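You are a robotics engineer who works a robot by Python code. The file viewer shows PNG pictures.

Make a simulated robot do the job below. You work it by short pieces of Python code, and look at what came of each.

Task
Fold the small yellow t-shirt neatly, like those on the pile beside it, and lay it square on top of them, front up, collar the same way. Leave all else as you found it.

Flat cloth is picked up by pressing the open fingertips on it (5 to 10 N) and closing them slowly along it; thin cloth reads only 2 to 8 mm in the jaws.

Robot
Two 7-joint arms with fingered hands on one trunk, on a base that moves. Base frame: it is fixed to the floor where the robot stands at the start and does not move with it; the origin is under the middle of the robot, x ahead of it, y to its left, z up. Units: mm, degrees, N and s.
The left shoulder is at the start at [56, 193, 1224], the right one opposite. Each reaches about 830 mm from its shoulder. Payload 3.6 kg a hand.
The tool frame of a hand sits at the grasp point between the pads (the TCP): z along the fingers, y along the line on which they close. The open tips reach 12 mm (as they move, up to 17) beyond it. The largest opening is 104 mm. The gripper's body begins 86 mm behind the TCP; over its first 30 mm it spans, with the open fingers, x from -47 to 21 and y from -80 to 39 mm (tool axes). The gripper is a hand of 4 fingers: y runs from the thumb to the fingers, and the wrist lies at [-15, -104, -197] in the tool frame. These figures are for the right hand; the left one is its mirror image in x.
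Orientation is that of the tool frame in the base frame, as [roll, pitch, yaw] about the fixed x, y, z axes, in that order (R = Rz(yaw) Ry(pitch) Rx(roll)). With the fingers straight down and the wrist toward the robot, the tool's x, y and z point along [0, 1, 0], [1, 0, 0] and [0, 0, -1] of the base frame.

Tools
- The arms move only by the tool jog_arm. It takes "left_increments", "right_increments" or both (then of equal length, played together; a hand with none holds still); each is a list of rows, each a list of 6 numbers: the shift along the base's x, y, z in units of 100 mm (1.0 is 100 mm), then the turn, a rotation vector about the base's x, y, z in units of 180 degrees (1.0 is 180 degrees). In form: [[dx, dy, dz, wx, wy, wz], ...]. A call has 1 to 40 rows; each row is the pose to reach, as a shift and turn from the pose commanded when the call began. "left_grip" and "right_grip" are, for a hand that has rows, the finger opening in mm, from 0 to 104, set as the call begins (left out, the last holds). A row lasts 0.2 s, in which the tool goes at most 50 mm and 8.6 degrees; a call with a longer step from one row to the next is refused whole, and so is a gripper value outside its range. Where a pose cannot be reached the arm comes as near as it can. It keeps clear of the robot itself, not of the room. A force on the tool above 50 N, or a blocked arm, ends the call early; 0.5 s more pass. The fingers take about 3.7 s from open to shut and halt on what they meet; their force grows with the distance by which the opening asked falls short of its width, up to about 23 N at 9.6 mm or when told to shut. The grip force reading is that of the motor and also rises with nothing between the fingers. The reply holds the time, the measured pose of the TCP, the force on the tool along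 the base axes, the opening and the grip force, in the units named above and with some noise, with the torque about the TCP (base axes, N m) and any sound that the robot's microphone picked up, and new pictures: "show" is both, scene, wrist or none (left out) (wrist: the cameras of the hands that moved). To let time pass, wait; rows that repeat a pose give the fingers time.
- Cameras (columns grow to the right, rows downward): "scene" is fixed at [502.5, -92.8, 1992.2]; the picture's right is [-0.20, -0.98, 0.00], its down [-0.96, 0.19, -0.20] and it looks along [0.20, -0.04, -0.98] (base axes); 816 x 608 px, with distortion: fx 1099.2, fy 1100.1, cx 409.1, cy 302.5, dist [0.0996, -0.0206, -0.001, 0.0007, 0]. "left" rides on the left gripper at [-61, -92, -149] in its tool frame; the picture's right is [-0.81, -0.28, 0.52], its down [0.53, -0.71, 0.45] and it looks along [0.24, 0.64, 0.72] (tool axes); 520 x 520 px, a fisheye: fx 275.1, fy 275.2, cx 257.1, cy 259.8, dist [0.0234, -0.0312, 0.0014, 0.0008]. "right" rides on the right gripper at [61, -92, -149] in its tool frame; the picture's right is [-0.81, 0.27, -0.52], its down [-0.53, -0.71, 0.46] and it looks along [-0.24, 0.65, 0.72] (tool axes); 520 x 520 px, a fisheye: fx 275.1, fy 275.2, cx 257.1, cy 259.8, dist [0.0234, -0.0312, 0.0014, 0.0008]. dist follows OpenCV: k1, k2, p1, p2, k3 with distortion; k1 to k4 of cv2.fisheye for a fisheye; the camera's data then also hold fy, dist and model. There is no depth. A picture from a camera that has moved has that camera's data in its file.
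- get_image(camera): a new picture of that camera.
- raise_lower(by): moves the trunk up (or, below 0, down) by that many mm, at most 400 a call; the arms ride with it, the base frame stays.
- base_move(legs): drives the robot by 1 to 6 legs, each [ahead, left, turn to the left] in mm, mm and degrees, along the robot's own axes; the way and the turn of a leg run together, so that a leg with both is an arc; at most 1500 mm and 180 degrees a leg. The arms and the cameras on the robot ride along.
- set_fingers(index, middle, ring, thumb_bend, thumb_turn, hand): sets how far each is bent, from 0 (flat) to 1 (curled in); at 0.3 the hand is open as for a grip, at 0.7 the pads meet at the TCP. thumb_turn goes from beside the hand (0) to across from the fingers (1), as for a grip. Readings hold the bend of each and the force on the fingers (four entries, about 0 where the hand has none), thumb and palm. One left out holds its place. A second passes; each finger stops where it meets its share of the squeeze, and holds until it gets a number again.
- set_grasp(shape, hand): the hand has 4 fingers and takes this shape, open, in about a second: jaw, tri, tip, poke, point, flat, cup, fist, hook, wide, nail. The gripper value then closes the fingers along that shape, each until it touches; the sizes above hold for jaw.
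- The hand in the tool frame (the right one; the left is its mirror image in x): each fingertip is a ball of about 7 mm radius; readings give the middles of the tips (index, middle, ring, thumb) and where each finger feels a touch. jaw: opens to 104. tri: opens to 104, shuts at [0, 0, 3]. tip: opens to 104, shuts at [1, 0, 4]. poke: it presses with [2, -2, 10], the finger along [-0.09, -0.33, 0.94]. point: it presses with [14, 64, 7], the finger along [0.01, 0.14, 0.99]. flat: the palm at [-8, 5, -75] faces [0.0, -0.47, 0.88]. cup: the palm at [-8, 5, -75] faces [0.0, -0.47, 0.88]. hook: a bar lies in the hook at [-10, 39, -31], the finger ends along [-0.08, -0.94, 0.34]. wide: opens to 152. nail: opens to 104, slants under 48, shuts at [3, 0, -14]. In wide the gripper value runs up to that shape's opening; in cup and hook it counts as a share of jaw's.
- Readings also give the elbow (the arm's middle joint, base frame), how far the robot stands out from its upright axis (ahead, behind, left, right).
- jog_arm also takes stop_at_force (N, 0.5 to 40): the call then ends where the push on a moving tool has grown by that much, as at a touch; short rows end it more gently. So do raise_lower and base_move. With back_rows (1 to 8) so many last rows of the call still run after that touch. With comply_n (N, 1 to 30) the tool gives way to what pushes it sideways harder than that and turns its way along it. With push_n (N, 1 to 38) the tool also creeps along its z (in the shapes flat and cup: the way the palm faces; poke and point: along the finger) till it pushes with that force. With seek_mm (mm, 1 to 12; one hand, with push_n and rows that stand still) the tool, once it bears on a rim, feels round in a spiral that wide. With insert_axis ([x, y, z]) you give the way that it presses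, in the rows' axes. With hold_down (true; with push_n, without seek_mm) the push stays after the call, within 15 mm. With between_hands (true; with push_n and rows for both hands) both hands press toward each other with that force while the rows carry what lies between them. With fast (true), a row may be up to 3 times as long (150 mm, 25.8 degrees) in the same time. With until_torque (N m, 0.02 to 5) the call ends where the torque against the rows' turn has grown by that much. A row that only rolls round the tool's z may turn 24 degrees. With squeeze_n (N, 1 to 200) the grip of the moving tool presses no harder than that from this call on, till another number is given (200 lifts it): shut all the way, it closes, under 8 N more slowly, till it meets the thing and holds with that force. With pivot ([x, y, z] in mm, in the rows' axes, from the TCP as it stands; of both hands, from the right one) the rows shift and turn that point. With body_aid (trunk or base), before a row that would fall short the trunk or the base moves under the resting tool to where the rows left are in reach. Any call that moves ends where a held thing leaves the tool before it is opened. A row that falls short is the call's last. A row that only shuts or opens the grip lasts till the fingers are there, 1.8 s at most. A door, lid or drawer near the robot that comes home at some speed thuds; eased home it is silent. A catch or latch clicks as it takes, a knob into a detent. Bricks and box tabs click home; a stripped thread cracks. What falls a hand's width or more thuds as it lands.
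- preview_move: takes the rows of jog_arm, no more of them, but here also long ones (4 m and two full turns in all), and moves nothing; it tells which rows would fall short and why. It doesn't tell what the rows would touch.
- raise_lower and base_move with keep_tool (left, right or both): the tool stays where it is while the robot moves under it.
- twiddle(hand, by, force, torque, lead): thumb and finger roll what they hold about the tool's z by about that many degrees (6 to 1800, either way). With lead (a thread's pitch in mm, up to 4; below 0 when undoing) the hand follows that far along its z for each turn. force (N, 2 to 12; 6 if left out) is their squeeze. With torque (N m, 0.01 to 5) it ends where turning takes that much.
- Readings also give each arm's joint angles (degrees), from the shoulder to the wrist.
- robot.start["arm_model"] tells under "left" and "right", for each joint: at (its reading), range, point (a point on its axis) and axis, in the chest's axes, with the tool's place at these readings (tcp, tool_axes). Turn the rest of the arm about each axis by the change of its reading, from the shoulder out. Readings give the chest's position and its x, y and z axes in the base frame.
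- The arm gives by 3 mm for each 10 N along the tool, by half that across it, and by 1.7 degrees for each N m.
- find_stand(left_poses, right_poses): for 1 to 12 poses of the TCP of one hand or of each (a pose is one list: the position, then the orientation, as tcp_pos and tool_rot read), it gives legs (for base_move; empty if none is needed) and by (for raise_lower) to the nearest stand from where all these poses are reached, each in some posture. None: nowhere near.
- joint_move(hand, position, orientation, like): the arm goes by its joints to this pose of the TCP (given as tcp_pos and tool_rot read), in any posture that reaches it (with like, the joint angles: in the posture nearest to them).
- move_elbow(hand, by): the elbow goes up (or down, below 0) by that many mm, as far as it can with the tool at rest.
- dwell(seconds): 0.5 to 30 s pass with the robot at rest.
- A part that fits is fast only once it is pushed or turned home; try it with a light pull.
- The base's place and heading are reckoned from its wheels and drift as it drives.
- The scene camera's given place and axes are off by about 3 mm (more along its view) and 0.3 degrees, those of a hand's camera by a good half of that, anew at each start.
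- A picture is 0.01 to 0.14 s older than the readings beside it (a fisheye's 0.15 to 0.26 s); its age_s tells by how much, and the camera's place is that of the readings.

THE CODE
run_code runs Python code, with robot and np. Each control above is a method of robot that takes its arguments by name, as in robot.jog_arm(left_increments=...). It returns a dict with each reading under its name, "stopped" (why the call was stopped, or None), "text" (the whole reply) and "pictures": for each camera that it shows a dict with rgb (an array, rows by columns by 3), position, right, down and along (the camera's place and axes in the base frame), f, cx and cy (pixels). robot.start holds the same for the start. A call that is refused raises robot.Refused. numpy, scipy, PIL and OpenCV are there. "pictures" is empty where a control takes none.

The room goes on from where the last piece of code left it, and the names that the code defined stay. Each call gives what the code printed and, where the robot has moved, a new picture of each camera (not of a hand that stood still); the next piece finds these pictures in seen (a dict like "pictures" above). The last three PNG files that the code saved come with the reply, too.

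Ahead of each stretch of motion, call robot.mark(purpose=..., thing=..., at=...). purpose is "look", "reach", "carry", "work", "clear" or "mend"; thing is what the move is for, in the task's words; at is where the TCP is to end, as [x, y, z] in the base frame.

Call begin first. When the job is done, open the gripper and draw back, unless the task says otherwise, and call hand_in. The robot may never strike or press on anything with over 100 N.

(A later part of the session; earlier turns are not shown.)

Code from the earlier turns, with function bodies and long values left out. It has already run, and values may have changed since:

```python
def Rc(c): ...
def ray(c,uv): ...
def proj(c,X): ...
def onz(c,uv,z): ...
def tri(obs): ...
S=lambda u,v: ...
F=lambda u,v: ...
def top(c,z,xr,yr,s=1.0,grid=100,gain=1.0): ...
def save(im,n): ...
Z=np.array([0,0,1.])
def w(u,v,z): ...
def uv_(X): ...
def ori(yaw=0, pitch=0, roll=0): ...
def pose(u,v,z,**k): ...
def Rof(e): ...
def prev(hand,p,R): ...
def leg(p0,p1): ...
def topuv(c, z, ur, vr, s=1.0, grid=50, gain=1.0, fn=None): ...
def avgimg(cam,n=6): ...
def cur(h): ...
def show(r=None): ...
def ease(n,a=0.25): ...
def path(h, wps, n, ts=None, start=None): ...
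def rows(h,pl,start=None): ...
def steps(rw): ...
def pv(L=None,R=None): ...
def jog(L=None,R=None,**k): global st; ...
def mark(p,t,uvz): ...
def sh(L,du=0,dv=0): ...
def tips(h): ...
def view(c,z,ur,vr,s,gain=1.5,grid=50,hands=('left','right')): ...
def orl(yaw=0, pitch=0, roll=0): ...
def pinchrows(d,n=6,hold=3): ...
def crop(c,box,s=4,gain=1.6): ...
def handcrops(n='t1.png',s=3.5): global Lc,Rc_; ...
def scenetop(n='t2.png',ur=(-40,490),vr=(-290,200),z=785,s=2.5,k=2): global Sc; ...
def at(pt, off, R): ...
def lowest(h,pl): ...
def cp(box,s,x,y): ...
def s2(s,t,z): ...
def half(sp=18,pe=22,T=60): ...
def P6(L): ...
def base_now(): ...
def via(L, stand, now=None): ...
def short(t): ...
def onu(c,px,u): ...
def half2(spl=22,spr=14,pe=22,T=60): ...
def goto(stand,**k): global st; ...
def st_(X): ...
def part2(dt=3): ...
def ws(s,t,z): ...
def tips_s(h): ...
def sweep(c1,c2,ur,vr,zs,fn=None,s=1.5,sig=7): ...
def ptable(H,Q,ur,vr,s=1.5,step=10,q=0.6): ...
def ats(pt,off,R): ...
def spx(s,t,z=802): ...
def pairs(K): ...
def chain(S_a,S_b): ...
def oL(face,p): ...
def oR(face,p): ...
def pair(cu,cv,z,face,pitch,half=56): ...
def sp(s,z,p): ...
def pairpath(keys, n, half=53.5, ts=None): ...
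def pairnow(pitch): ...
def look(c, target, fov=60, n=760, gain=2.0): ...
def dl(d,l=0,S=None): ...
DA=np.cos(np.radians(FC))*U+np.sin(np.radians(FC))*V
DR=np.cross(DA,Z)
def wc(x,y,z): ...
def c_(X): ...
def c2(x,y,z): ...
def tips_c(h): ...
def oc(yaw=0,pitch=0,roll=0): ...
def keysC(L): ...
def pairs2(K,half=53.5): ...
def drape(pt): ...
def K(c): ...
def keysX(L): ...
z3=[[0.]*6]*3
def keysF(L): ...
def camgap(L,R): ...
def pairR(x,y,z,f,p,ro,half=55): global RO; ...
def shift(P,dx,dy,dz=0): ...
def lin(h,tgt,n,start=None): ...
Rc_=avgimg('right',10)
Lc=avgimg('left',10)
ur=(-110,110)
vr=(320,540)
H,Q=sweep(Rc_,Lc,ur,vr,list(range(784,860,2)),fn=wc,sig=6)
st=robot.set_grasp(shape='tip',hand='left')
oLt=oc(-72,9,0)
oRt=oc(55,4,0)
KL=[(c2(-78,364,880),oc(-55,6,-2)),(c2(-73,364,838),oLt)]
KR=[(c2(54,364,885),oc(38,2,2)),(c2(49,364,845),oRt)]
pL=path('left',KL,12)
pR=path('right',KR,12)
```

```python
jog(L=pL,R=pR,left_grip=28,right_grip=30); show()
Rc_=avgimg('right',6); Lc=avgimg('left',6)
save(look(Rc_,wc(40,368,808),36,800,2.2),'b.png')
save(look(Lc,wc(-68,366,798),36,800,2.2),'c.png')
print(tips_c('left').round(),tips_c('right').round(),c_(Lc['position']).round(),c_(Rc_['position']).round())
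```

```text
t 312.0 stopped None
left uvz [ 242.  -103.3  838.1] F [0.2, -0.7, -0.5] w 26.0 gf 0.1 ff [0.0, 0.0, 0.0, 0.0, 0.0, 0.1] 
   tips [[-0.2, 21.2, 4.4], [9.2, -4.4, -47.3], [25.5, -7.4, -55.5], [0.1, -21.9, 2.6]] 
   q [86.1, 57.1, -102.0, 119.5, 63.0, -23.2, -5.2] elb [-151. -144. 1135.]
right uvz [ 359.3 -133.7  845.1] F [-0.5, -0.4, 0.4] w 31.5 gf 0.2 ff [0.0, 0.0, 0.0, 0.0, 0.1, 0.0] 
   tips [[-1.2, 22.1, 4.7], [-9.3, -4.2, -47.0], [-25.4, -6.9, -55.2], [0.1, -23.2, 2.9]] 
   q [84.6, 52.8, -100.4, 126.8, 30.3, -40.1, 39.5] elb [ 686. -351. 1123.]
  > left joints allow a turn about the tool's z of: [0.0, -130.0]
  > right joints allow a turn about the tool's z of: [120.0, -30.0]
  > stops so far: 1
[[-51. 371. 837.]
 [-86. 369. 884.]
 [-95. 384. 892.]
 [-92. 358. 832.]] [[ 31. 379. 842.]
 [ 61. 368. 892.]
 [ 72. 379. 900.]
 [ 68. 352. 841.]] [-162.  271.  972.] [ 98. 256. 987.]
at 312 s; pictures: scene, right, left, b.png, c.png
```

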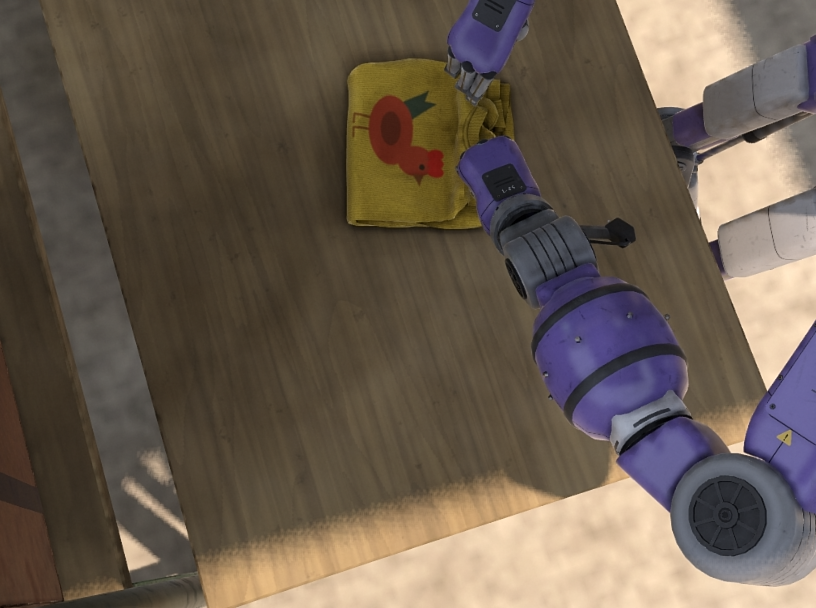

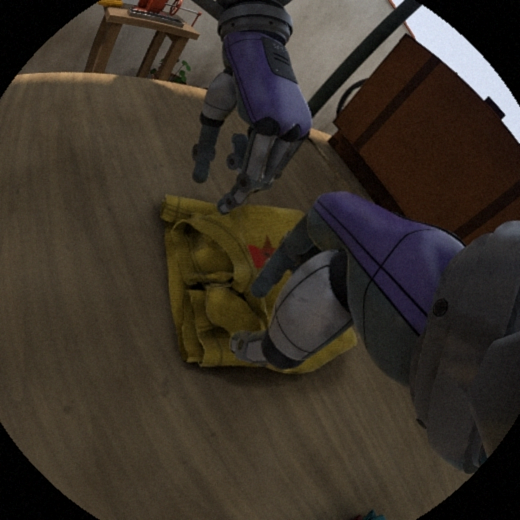

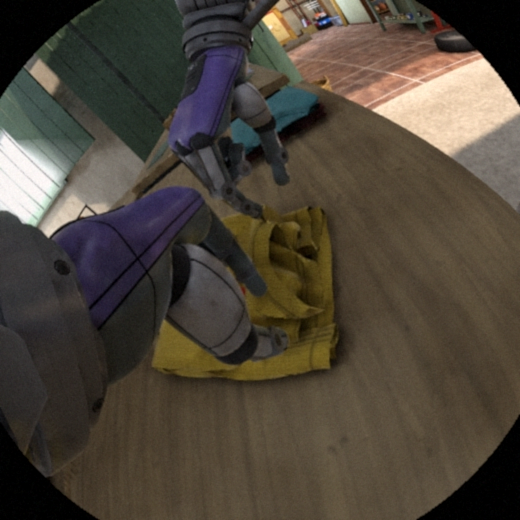

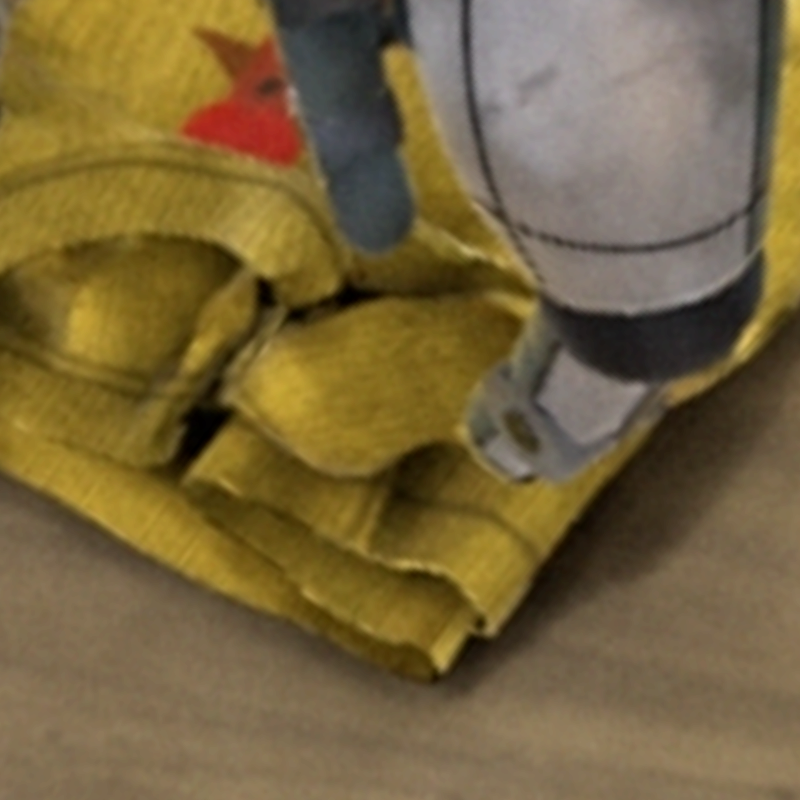

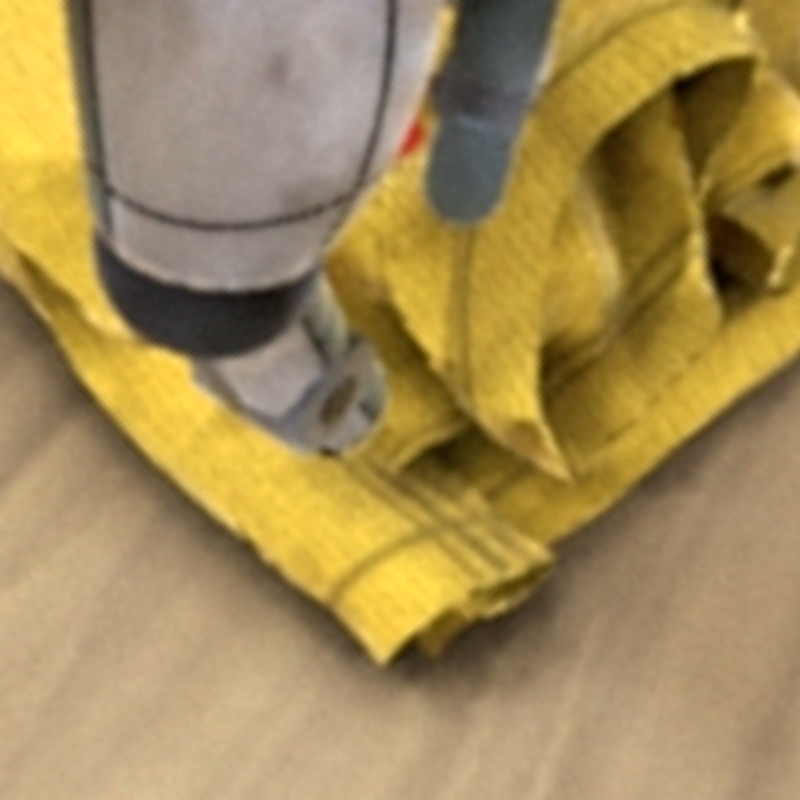

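```python
def lookray(c,target,fov,px,n=800):
    f=(n/2)/np.tan(np.radians(fov/2)); z=np.asarray(target,float)-c['position']; z/=np.linalg.norm(z)
    x=np.cross(z,Z); x/=np.linalg.norm(x); y=np.cross(z,x)
    d=z+(px[0]-n/2)/f*x+(px[1]-n/2)/f*y; return c['position'],d/np.linalg.norm(d)
def pray(cam,pt):
    a=wc(*cam); d=wc(*pt)-a; return a,d/np.linalg.norm(d)
def meet(rays):
    A=np.zeros((3,3)); b=np.zeros(3)
    for p,d in rays:
        M=np.eye(3)-np.outer(d,d); A+=M; b+=M@p
    X=np.linalg.solve(A,b); return X,[round(float(np.linalg.norm((np.eye(3)-np.outer(d,d))@(X-p))),1) for p,d in rays]
cl=(-69,277,1078); cr=(24,272,1077)
TL=wc(-68,366,798); TR=wc(40,368,808)
for name,rs in {
 'left lobe corner':[lookray(Lc,TL,36,(400,470)),pray(cl,(-76,355,815)),pray(cr,(-68,353,815))],
 'left tip':[lookray(Lc,TL,36,(570,478)),pray(cl,(-52,333,815)),pray(cr,(-46,332,815))],
 'left flap corner out':[lookray(Lc,TL,36,(385,665)),pray(cl,(-99,332,815)),pray(cr,(-90,331,815))],
 'left flap corner in':[lookray(Lc,TL,36,(550,565)),pray(cl,(-69,326,815)),pray(cr,(-60,325,815))],
 'right lobe corner':[lookray(Rc_,TR,36,(345,477)),pray(cl,(28,348,815)),pray(cr,(31,348,815))],
 'right lobe tip':[lookray(Rc_,TR,36,(222,395)),pray(cl,(4,357,815)),pray(cr,(8,356,815))],
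 'hem tail corner':[lookray(Rc_,TR,36,(187,483)),pray(cl,(2,336,815)),pray(cr,(9,337,815))],
 'hem tail corner2':[lookray(Rc_,TR,36,(368,555)),pray(cl,(37,339,815)),pray(cr,(42,339,815))],
 'right flap corner':[lookray(Rc_,TR,36,(490,635)),pray(cl,(59,337,815)),pray(cr,(66,337,815))],
 'band end':[lookray(Rc_,TR,36,(290,308)),pray(cl,(25,366,815)),pray(cr,(21,367,815))],
 }.items():
    X,e=meet(rs); print(name,c_(X).round(),e)
```

```text
left lobe corner [-76. 360. 792.] [1.8, 1.8, 0.0]
left tip [-52. 338. 787.] [0.9, 1.9, 1.3]
left flap corner out [-102.  337.  787.] [1.5, 1.0, 0.5]
left flap corner in [-69. 330. 787.] [1.5, 1.0, 0.5]
right lobe corner [ 34. 354. 797.] [2.1, 1.2, 2.4]
right lobe tip [  7. 360. 800.] [1.4, 1.2, 0.5]
hem tail corner [  8. 342. 792.] [1.0, 1.2, 0.6]
hem tail corner2 [ 45. 344. 794.] [0.9, 0.7, 1.4]
right flap corner [ 71. 343. 790.] [0.5, 0.4, 0.7]
band end [ 21. 363. 827.] [1.2, 1.0, 0.2]
at 312 s; pictures: none, as the robot has not moved
```

```python
oRt=oc(42,4,0)
pL=path('left',[(c2(-73,366,802),oLt)],6); pR=path('right',[(c2(43,366,822),oRt),(c2(42,367,807),oRt)],6)
jog(L=pL,R=pR,right_grip=22); show()
print(tips_c('left').round(),tips_c('right').round())
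Rc_=avgimg('right',3); Lc=avgimg('left',3)
a=np.hstack([look(Lc,wc(-68,366,798),36,500,2.2),look(Rc_,wc(40,368,803),36,500,2.2)])
z1=[[0.]*6]
st=robot.jog_arm(left_increments=z1,right_increments=z1,left_grip=0,right_grip=0); show()
print(tips_c('left').round(),tips_c('right').round())
Rc_=avgimg('right',3); Lc=avgimg('left',3)
save(np.vstack([a,np.hstack([look(Lc,wc(-68,366,798),36,500,2.2),look(Rc_,wc(40,368,803),36,500,2.2)])]),'a.png')
```

```text
t 313.7 stopped None
left uvz [ 241.1 -101.2  802. ] F [0.3, -0.7, 0.2] w 26.0 gf 0.2 ff [0.0, 0.0, 0.1, 0.0, 0.0, 0.1] 
   tips [[-0.2, 21.2, 4.4], [9.2, -4.4, -47.3], [25.5, -7.4, -55.5], [0.1, -21.9, 2.6]] 
   q [82.2, 54.6, -103.0, 114.0, 61.3, -19.1, -7.3] elb [-143. -144. 1118.]
right uvz [ 352.5 -129.3  807.5] F [-0.5, 0.0, 0.6] w 22.9 gf 0.0 ff [0.0, 0.0, 0.1, 0.0, 0.0, 0.0] 
   tips [[0.1, 17.5, 3.2], [-9.6, -2.7, -47.1], [-24.7, -6.9, -56.0], [0.4, -19.0, 3.2]] 
   q [72.1, 48.2, -94.5, 124.0, 13.7, -49.4, 55.4] elb [ 665. -358. 1076.]
  > left joints allow a turn about the tool's z of: [0.0, -150.0]
  > right joints allow a turn about the tool's z of: [80.0, -50.0]
  > stops so far: 1
[[-53. 372. 801.]
 [-87. 371. 848.]
 [-96. 385. 856.]
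 [-94. 360. 796.]] [[ 30. 380. 806.]
 [ 53. 369. 854.]
 [ 67. 375. 863.]
 [ 54. 353. 803.]]
t 316.0 stopped None
left uvz [ 241.1 -101.2  801.8] F [0.3, -0.5, -0.2] w 0.0 gf 23.1 ff [0.0, 0.0, 0.0, 0.0, 0.0, 0.1] 
   tips [[-5.6, -13.3, -3.4], [8.3, -1.9, -54.2], [25.0, -5.9, -62.7], [6.2, 5.7, -2.1]] 
   q [82.2, 54.6, -102.9, 114.0, 61.2, -19.1, -7.2] elb [-143. -144. 1118.]
right uvz [ 352.7 -129.4  807.4] F [-0.5, -0.4, 0.3] w 0.0 gf 23.3 ff [0.1, 0.0, 0.0, 0.0, 0.0, 0.1] 
   tips [[2.2, 2.8, 3.9], [-9.3, -3.3, -52.7], [-24.7, -6.5, -60.8], [-4.6, -3.6, 1.9]] 
   q [72.1, 48.3, -94.5, 124.0, 13.7, -49.3, 55.4] elb [ 665. -358. 1076.]
  > left joints allow a turn about the tool's z of: [0.0, -150.0]
  > right joints allow a turn about the tool's z of: [80.0, -50.0]
  > stops so far: 1
[[-85. 356. 803.]
 [-86. 370. 855.]
 [-96. 385. 863.]
 [-70. 373. 805.]] [[ 38. 368. 804.]
 [ 53. 368. 860.]
 [ 67. 375. 868.]
 [ 47. 368. 805.]]
at 316 s; pictures: scene, right, left, a.png
```

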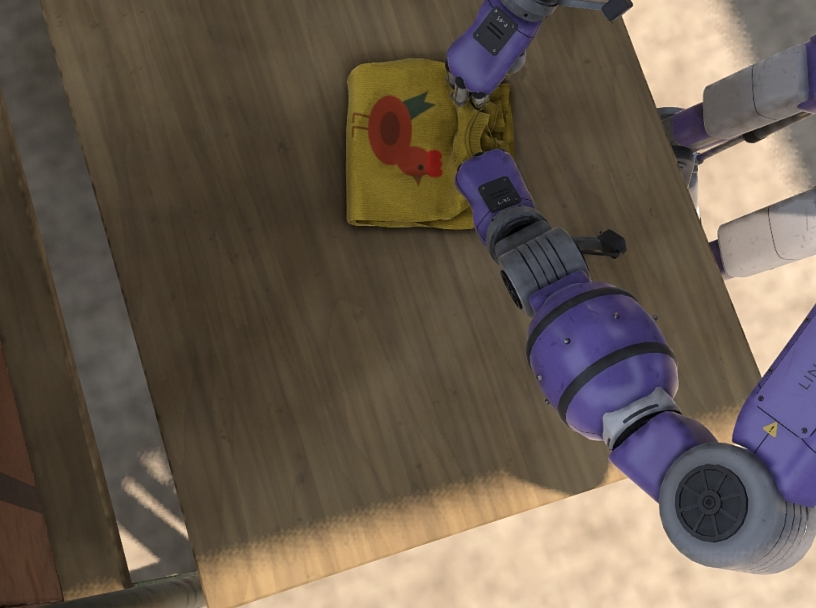

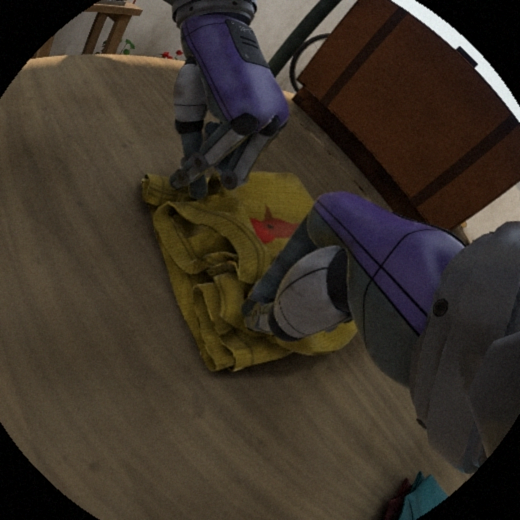

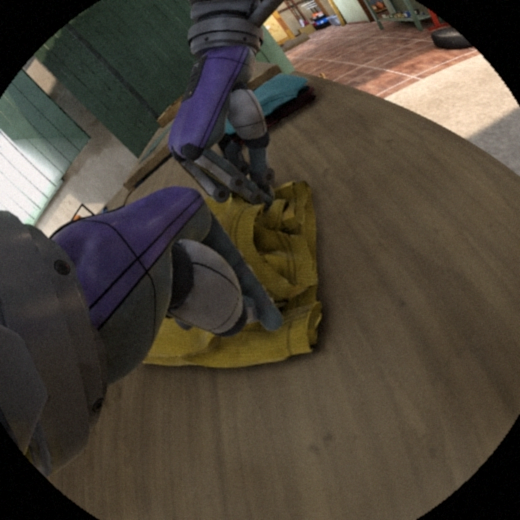

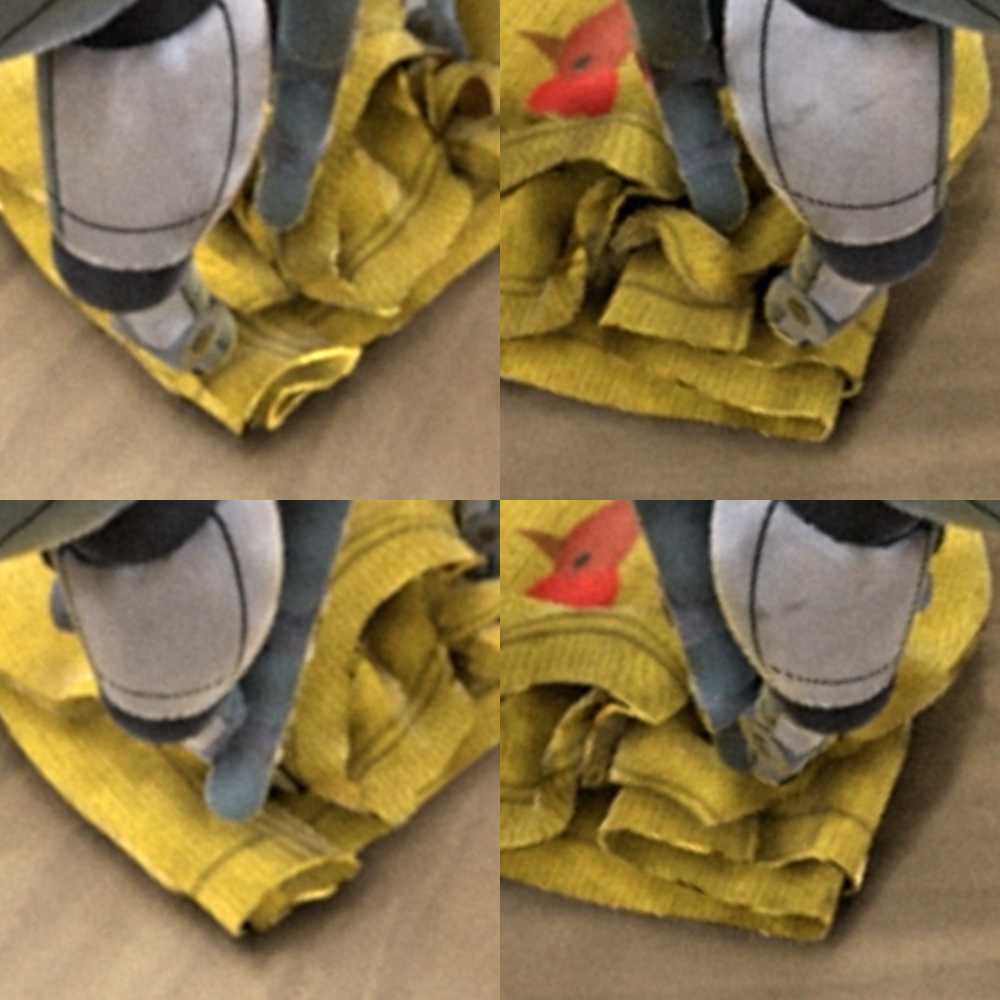

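```python
mark('work','yellow t-shirt (hold the chest down)',c2(-18,460,800))
oLp=oc(-65,10,0)
KL=[(c2(-72,372,850),oLt),(c2(-40,440,856),oc(-68,10,0)),(c2(-18,460,822),oLp)]
print(short(pv(KL+[(c2(-18,460,796),oLp)])))
jog(L=path('left',KL,9),left_grip=12)
jog(L=path('left',[(c2(-18,460,794),oLp)],4),stop_at_force=3)
st=robot.jog_arm(left_increments=z3,push_n=8,hold_down=True); show()
print(tips_c('left').round(),tips_c('right').round())
Rc_=avgimg('right',3); Lc=avgimg('left',3)
save(np.hstack([look(Lc,wc(10,390,800),50,500,2.2),look(Rc_,wc(30,368,803),45,500,2.2)]),'a.png')
```

```text
every row is in reach
t 321.4 stopped None
left uvz [319.5 -24.1 797.5] F [-1.4, -1.6, 8.3] w 6.3 gf 0.4 ff [0.0, 0.0, 0.0, 0.0, 0.0, 0.1] 
   tips [[-0.6, 8.2, 4.1], [9.2, -3.9, -49.6], [25.7, -6.3, -57.2], [-0.6, -7.4, 2.2]] 
   q [84.8, 39.2, -100.1, 96.2, 63.8, -18.7, -0.5] elb [ -68. -107. 1101.]
right uvz [ 352.7 -129.8  807.8] F [-0.5, -0.6, 0.6] w 0.0 gf 22.9 ff [0.0, 0.0, 0.0, 0.1, 0.1, 0.1] 
   tips [[2.2, 2.8, 3.9], [-8.3, -2.7, -59.1], [-24.7, -4.1, -66.1], [-5.4, -3.1, 1.6]] 
   q [73.4, 48.3, -96.0, 124.0, 13.4, -49.2, 56.5] elb [ 667. -355. 1079.]
  > left joints allow a turn about the tool's z of: [0.0, -160.0]
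  > stops so far: 1
[[ -9. 464. 795.]
 [-33. 463. 846.]
 [-43. 477. 853.]
 [-23. 457. 794.]] [[ 38. 368. 804.]
 [ 53. 367. 867.]
 [ 66. 377. 874.]
 [ 48. 368. 806.]]
at 321 s; pictures: scene, left, a.png
```

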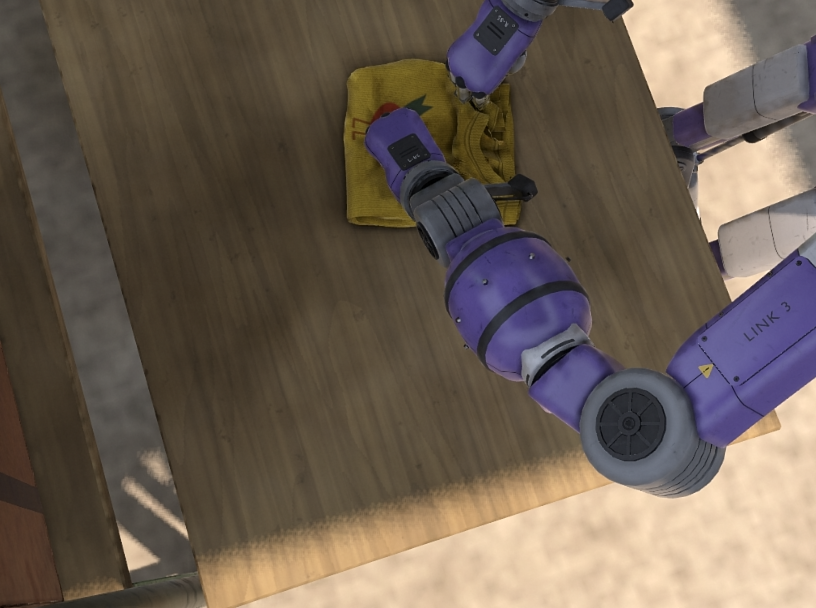

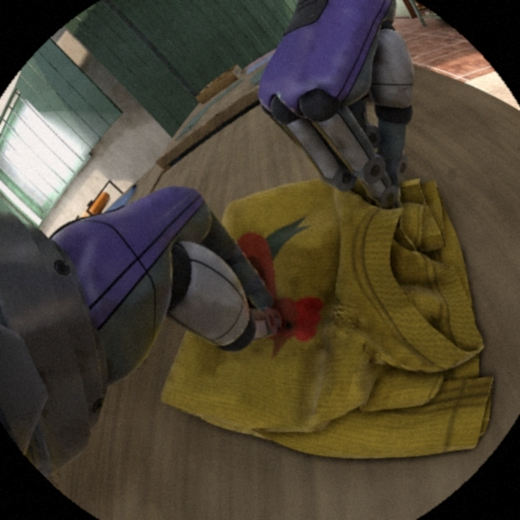

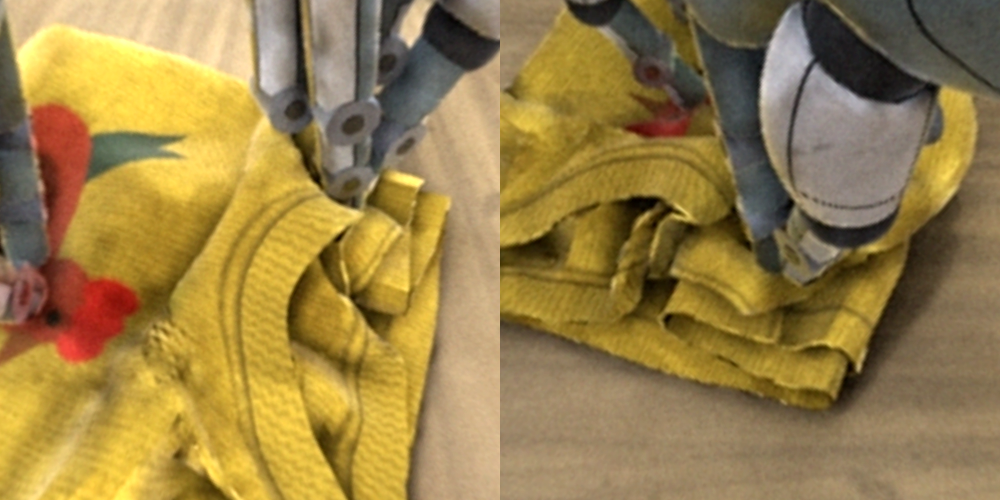

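```python
mark('work','yellow t-shirt right shoulder (stroke it out)',c2(70,328,795))
jog(R=path('right',[(c2(41,367,796),oRt)],3),stop_at_force=2.5); show()
d=8*DR-20*DA
st=robot.jog_arm(right_increments=[[0.]*6]+pinchrows(d,6,0),push_n=3); show()
print(tips_c('right').round())
Rc_=avgimg('right',3); Lc=avgimg('left',3)
save(np.hstack([look(Lc,wc(20,380,800),50,500,2.2),look(Rc_,wc(35,358,803),45,500,2.2)]),'a.png')
```

```text
t 322.8 stopped stopped in row 3 (right hand): the force on the tool changed by as much as was asked; the commanded pose now lies on the row's line, as far along as the tool got
left uvz [319.6 -24.2 797.5] F [-1.0, -1.3, 8.1] w 7.3 gf 0.2 ff [0.1, 0.0, 0.0, 0.0, 0.0, 0.0] 
   tips [[-0.6, 8.2, 4.1], [9.8, -4.7, -47.7], [24.4, -6.0, -57.1], [-0.6, -7.4, 2.2]] 
   q [84.8, 39.2, -100.1, 96.2, 63.8, -18.7, -0.5] elb [ -68. -107. 1101.]
right uvz [ 351.7 -129.   798.8] F [0.1, -0.5, 2.9] w 0.0 gf 23.0 ff [0.0, 0.1, 0.0, 0.0, 0.0, 0.0] 
   tips [[2.2, 2.8, 3.9], [-8.3, -2.7, -59.1], [-24.7, -4.1, -66.1], [-5.4, -3.1, 1.6]] 
   q [72.2, 47.6, -95.8, 122.5, 12.2, -48.3, 56.6] elb [ 664. -356. 1074.]
  > right joints allow a turn about the tool's z of: [110.0, -50.0]
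  > stops so far: 1
  > stopped in row 3 (right hand): the force on the tool changed by as much as was asked; the commanded pose now lies on the row's line, as far along as the tool got
t 324.7 stopped None
left uvz [319.6 -24.1 797.6] F [-1.0, -1.6, 8.2] w 7.3 gf 0.4 ff [0.1, 0.1, 0.1, 0.1, 0.1, 0.0] 
   tips [[-0.6, 8.2, 4.1], [9.8, -4.7, -47.7], [24.4, -6.0, -57.1], [-0.6, -7.4, 2.2]] 
   q [84.8, 39.2, -100.1, 96.2, 63.8, -18.7, -0.5] elb [ -68. -107. 1101.]
right uvz [ 354.4 -150.3  797.2] F [-0.3, 0.6, 1.6] w 0.0 gf 23.0 ff [0.0, 0.1, 0.0, 0.0, 0.0, 0.1] 
   tips [[2.2, 2.8, 3.9], [-8.3, -2.7, -59.1], [-24.7, -4.1, -66.1], [-4.8, -2.0, 2.2]] 
   q [69.5, 50.0, -95.8, 125.6, 8.9, -49.2, 57.6] elb [ 669. -371. 1072.]
  > right joints allow a turn about the tool's z of: [110.0, -50.0]
  > stops so far: 1
[[ 45. 348. 794.]
 [ 59. 348. 856.]
 [ 73. 357. 863.]
 [ 53. 349. 795.]]
at 325 s; pictures: scene, right, a.png
```

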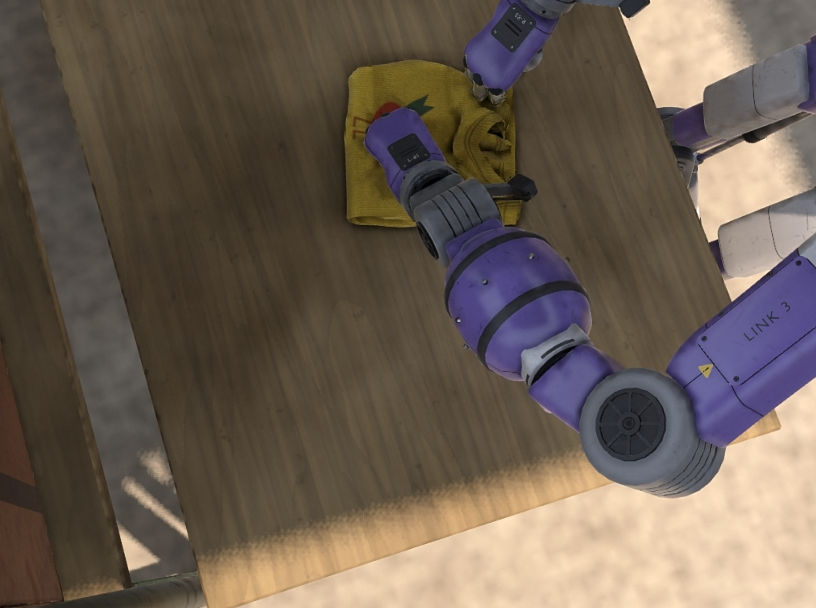

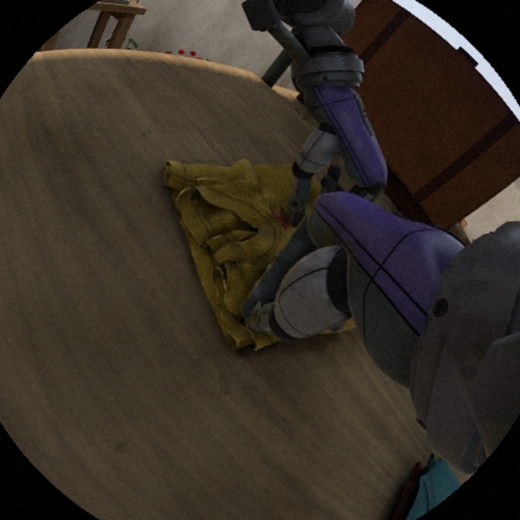

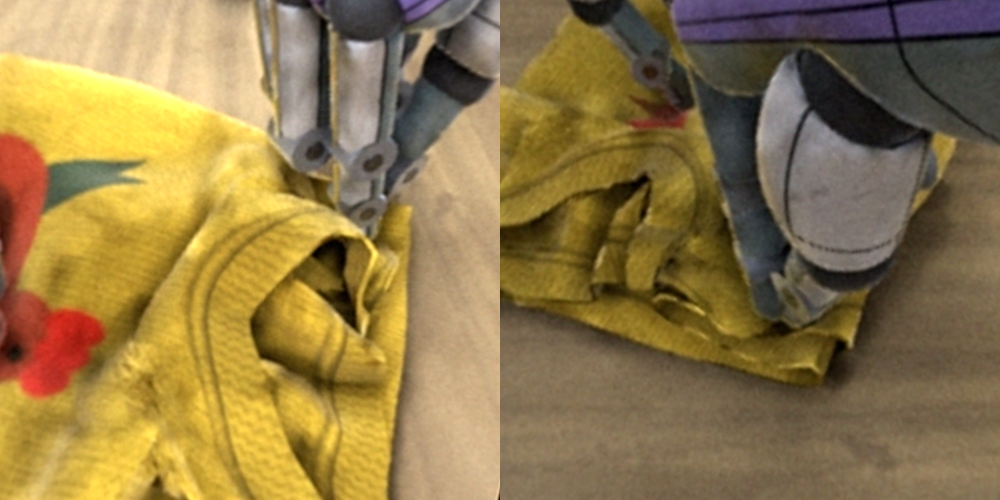

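```python
d=22*DR-22*DA
st=robot.jog_arm(right_increments=pinchrows(d,10,0),push_n=3); show()
print(tips_c('right').round())
Rc_=avgimg('right',4); Lc=avgimg('left',4); Sc=avgimg('scene',4)
save(np.hstack([look(Lc,wc(20,370,800),55,500,2.2),look(Rc_,wc(35,345,798),50,500,2.2)]),'a.png')
save(topuv(Sc,798,(-130,130),(280,550),s=3.2,grid=20,gain=1.5,fn=wc),'c.png')
```

```text
t 327.1 stopped None
left uvz [319.6 -24.2 797.6] F [-1.0, -1.5, 7.8] w 7.3 gf 0.8 ff [0.0, 0.0, 0.0, 0.0, 0.0, 0.0] 
   tips [[-0.6, 8.2, 4.1], [9.8, -4.7, -47.7], [24.4, -6.0, -57.1], [-0.6, -7.9, 2.2]] 
   q [84.8, 39.2, -100.1, 96.2, 63.8, -18.7, -0.5] elb [ -68. -107. 1101.]
right uvz [ 370.3 -177.6  792.4] F [-0.3, -0.6, 0.6] w 0.0 gf 23.0 ff [0.0, 0.1, 0.0, 0.1, 0.0, 0.0] 
   tips [[2.2, 2.8, 3.9], [-8.3, -2.7, -59.1], [-24.7, -4.1, -66.1], [-4.8, -2.0, 2.2]] 
   q [66.2, 55.0, -96.0, 128.6, 4.7, -47.2, 58.2] elb [ 681. -399. 1077.]
  > right joints allow a turn about the tool's z of: [110.0, -50.0]
  > stops so far: 1
[[ 67. 326. 789.]
 [ 82. 325. 851.]
 [ 95. 335. 858.]
 [ 76. 327. 790.]]
at 328 s; pictures: scene, right, a.png, c.png
```

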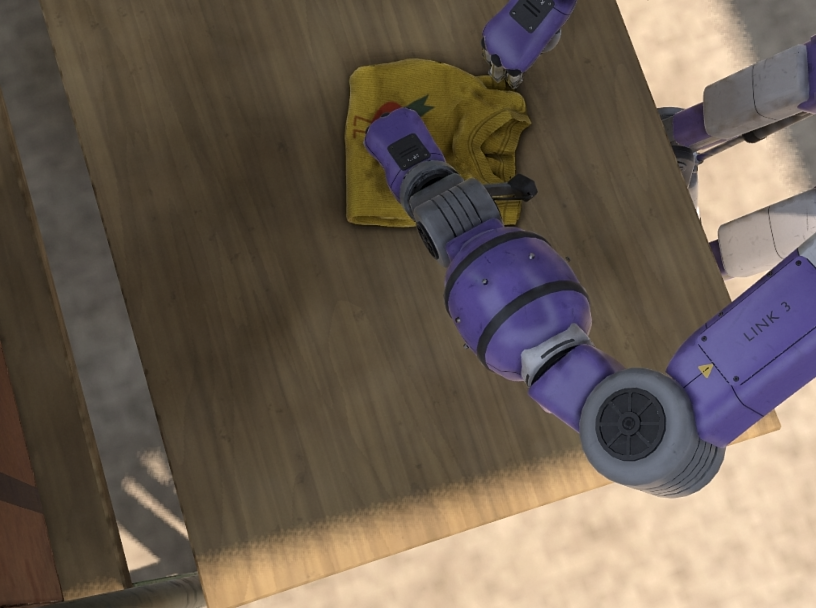

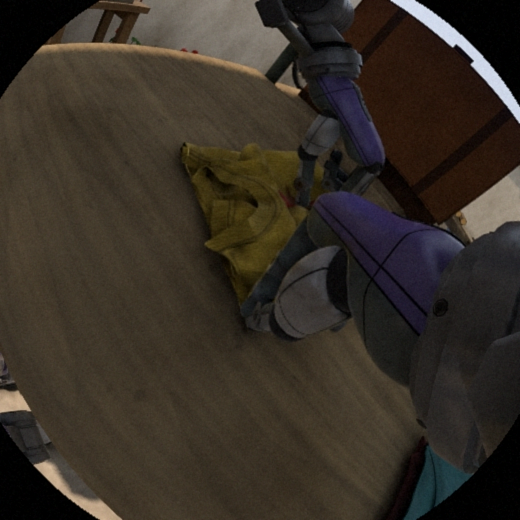

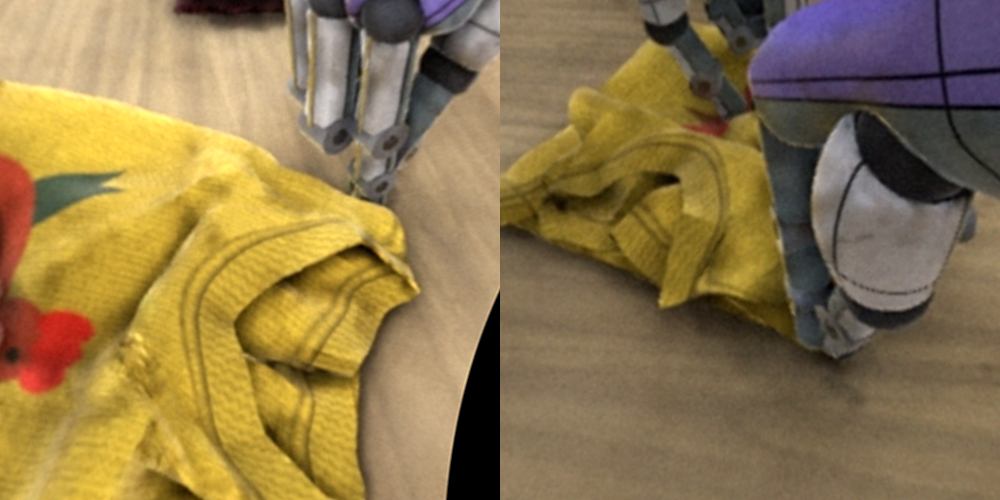

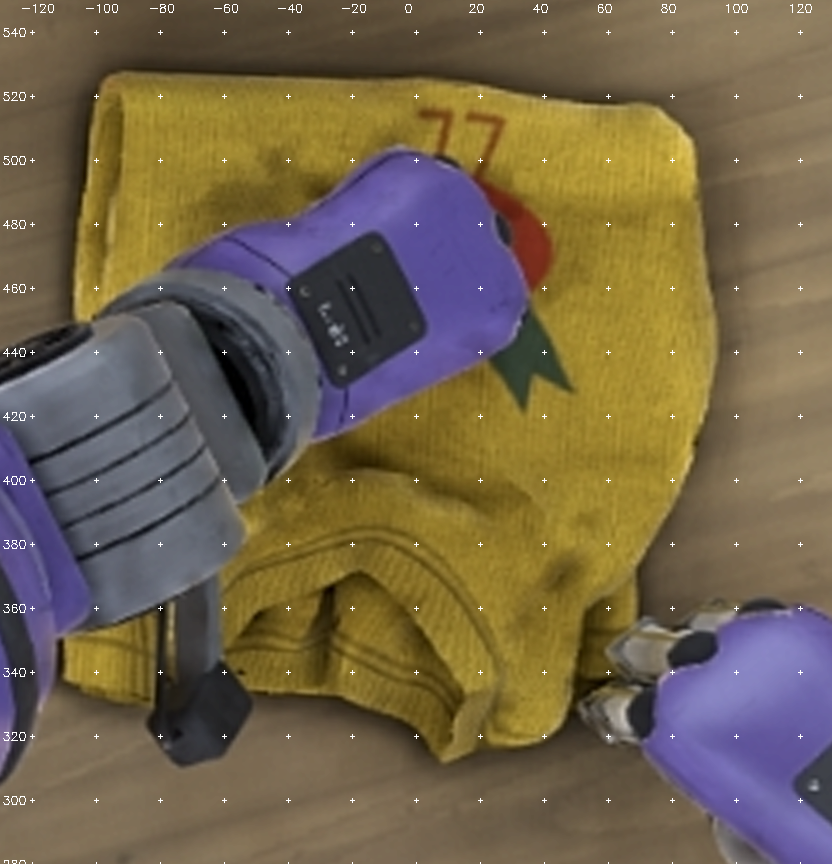

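```python
Lc=avgimg('left',8); Rc_=avgimg('right',8)
print(c_(Lc['position']).round(),c_(Rc_['position']).round())
save(np.hstack([topuv(c,796,(-120,-10),(310,440),s=4.4,grid=10,gain=2.0,fn=wc) for c in (Lc,Rc_)]),'a.png')
```

```text
[-98. 355. 927.] [ 94. 208. 934.]
at 330 s; pictures: a.png
```

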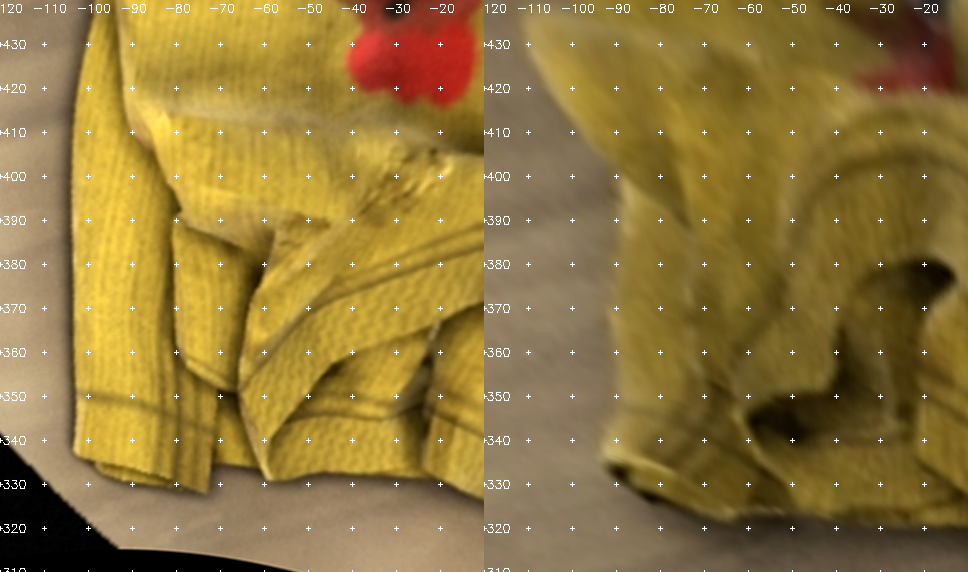

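```python
mark('work','yellow t-shirt left shoulder (stroke it out)',c2(-88,336,795))
oLd=oc(-25,3,0); oRp=oc(62,10,0)
KL=[(c2(-22,455,845),oLp),(c2(-60,400,858),oc(-42,6,0)),(c2(-72,368,815),oLd)]
KR=[(c2(74,332,840),oRt),(c2(55,400,865),oc(52,7,0)),(c2(14,452,826),oRp)]
print(short(pv(KL+[(c2(-72,367,797),oLd),(c2(-88,336,795),oLd)],KR+[(c2(14,452,798),oRp)]*2)))
jog(L=path('left',KL,11),R=path('right',KR,11),right_grip=10)
jog(L=path('left',[(c2(-72,368,803),oLd)],4),R=path('right',[(c2(14,452,795),oRp)],4),stop_at_force=3)
st=robot.jog_arm(right_increments=z3,push_n=8,hold_down=True); show()
print(tips_c('left').round(),tips_c('right').round())
Lc=avgimg('left',4); Rc_=avgimg('right',4)
save(np.hstack([look(Lc,wc(-65,365,795),45,500,2.2),look(Rc_,wc(-10,370,798),60,500,2.2)]),'a.png')
```

```text
every row is in reach
t 335.6 stopped None
left uvz [242.5 -99.7 804.5] F [0.6, -0.1, 0.0] w 13.7 gf 0.2 ff [0.1, 0.0, 0.0, 0.1, 0.0, 0.1] 
   tips [[-0.3, 13.1, 4.5], [7.9, -4.0, -46.4], [24.8, -7.3, -55.1], [0.0, -12.5, 2.4]] 
   q [58.8, 48.3, -81.9, 126.5, 7.4, -62.7, 63.3] elb [-128. -183. 1044.]
right uvz [346.6 -40.4 801.6] F [1.1, -1.1, 6.3] w 9.0 gf 0.1 ff [0.1, 0.0, 0.0, 0.0, 0.1, 0.0] 
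   tips [[1.0, 11.5, 4.7], [-9.1, -3.9, -46.9], [-26.0, -7.2, -55.6], [-0.4, -13.2, 2.7]] 
   q [87.8, 40.1, -104.8, 100.2, 47.7, -18.5, 19.4] elb [ 647. -294. 1112.]
  > right joints allow a turn about the tool's z of: [150.0, -20.0]
  > stops so far: 1
[[-67. 380. 801.]
 [-83. 366. 851.]
 [-99. 369. 859.]
 [-78. 357. 801.]] [[  2. 457. 799.]
 [ 28. 454. 847.]
 [ 40. 467. 855.]
 [ 24. 446. 797.]]
at 336 s; pictures: scene, right, left, a.png
```

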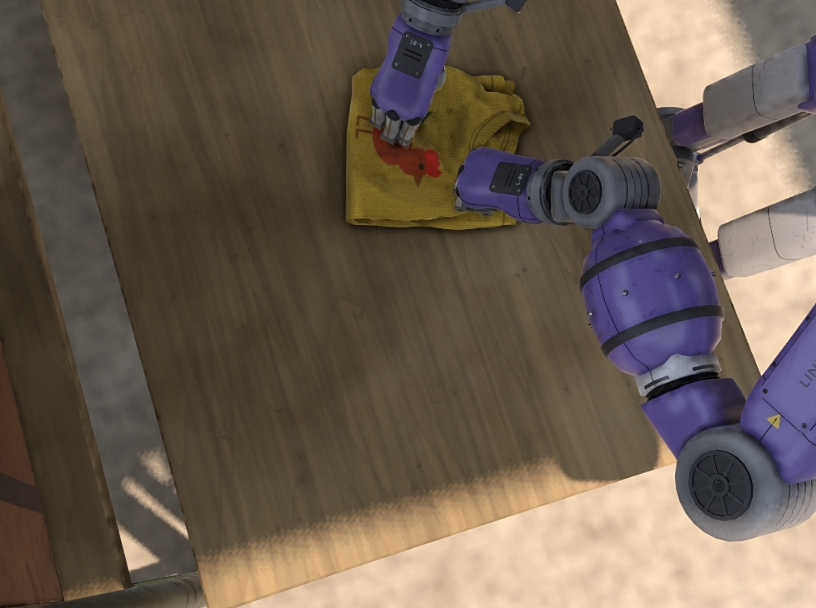

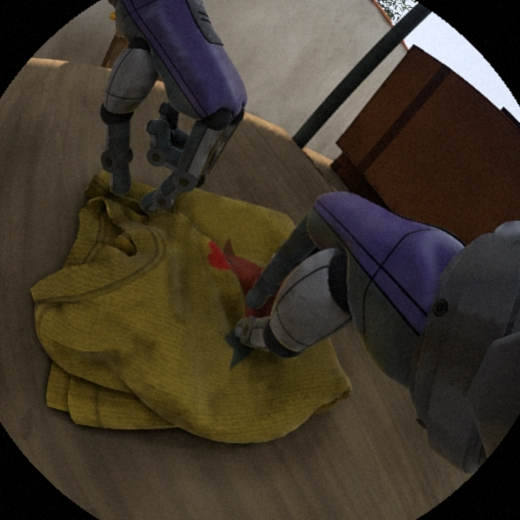

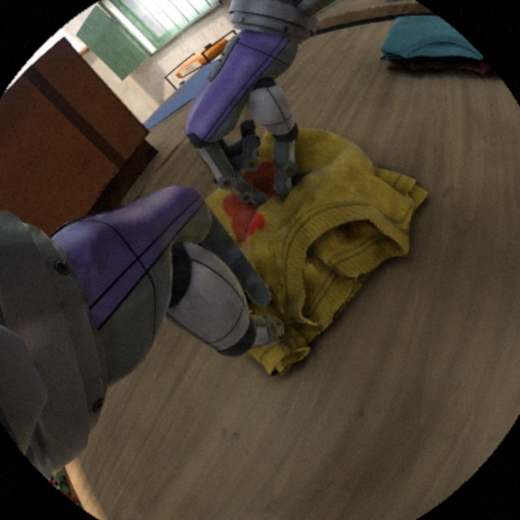

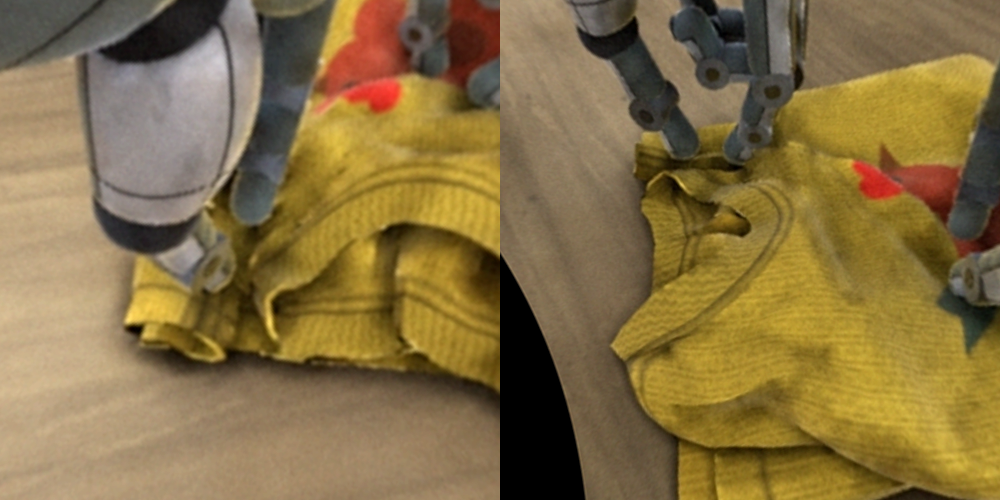

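```python
oLd=oc(-25,12,0)
jog(L=path('left',[(c2(-69,374,806),oLd),(c2(-69,374,795),oLd)],5),stop_at_force=2.5); show(); print(tips_c('left').round())
d=-8*DR-20*DA
st=robot.jog_arm(left_increments=[[0.]*6]+pinchrows(d,7,0),push_n=3); show()
print(tips_c('left').round())
Lc=avgimg('left',4); Rc_=avgimg('right',4)
save(np.hstack([look(Lc,wc(-65,355,795),45,500,2.2),look(Rc_,wc(-50,360,798),35,500,2.2)]),'a.png')
```

```text
t 337.5 stopped stopped in row 5 (left hand): the force on the tool changed by as much as was asked; the commanded pose now lies on the row's line, as far along as the tool got
left uvz [248.1 -94.9 799. ] F [-0.4, -0.8, 2.9] w 9.9 gf 0.1 ff [0.0, 0.1, 0.1, 0.0, 0.0, 0.0] 
   tips [[-0.3, 13.1, 4.5], [7.9, -4.0, -46.4], [24.8, -7.3, -55.1], [-0.8, -13.4, 3.3]] 
   q [52.2, 49.0, -80.8, 125.4, -8.6, -56.7, 68.7] elb [-137. -204. 1032.]
right uvz [346.8 -40.4 801.4] F [0.8, -1.2, 7.1] w 9.0 gf 0.0 ff [0.0, 0.1, 0.0, 0.1, 0.0, 0.0] 
   tips [[1.0, 11.5, 4.7], [-9.1, -3.9, -46.9], [-26.0, -7.2, -55.6], [-0.4, -13.2, 2.7]] 
   q [87.9, 40.1, -104.9, 100.1, 47.9, -18.4, 19.3] elb [ 647. -294. 1112.]
  > left joints allow a turn about the tool's z of: [70.0, -110.0]
  > stops so far: 1
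  > stopped in row 5 (left hand): the force on the tool changed by as much as was asked; the commanded pose now lies on the row's line, as far along as the tool got
[[-62. 386. 797.]
 [-81. 365. 844.]
 [-98. 367. 851.]
 [-73. 362. 793.]]
t 339.6 stopped None
left uvz [ 236.4 -110.6  797. ] F [2.0, 1.9, 4.2] w 13.4 gf 0.2 ff [0.0, 0.0, 0.0, 0.0, 0.1, 0.0] 
   tips [[0.2, 13.0, 4.1], [7.9, -4.0, -46.4], [24.8, -7.3, -55.1], [0.2, -11.6, 3.4]] 
   q [49.2, 51.1, -80.9, 127.7, -12.0, -56.8, 70.0] elb [-148. -215. 1033.]
right uvz [346.8 -40.1 801.2] F [0.3, -1.4, 7.5] w 9.7 gf 0.1 ff [0.0, 0.0, 0.0, 0.0, 0.0, 0.0] 
   tips [[1.0, 11.5, 4.7], [-9.1, -3.9, -46.9], [-26.0, -7.2, -55.6], [-0.4, -13.2, 2.7]] 
   q [87.9, 40.1, -104.9, 100.1, 47.8, -18.4, 19.3] elb [ 647. -294. 1112.]
  > left joints allow a turn about the tool's z of: [70.0, -110.0]
  > stops so far: 1
[[ -70.  368.  796.]
 [ -88.  347.  842.]
 [-106.  349.  849.]
 [ -80.  346.  791.]]
at 340 s; pictures: scene, left, a.png
```

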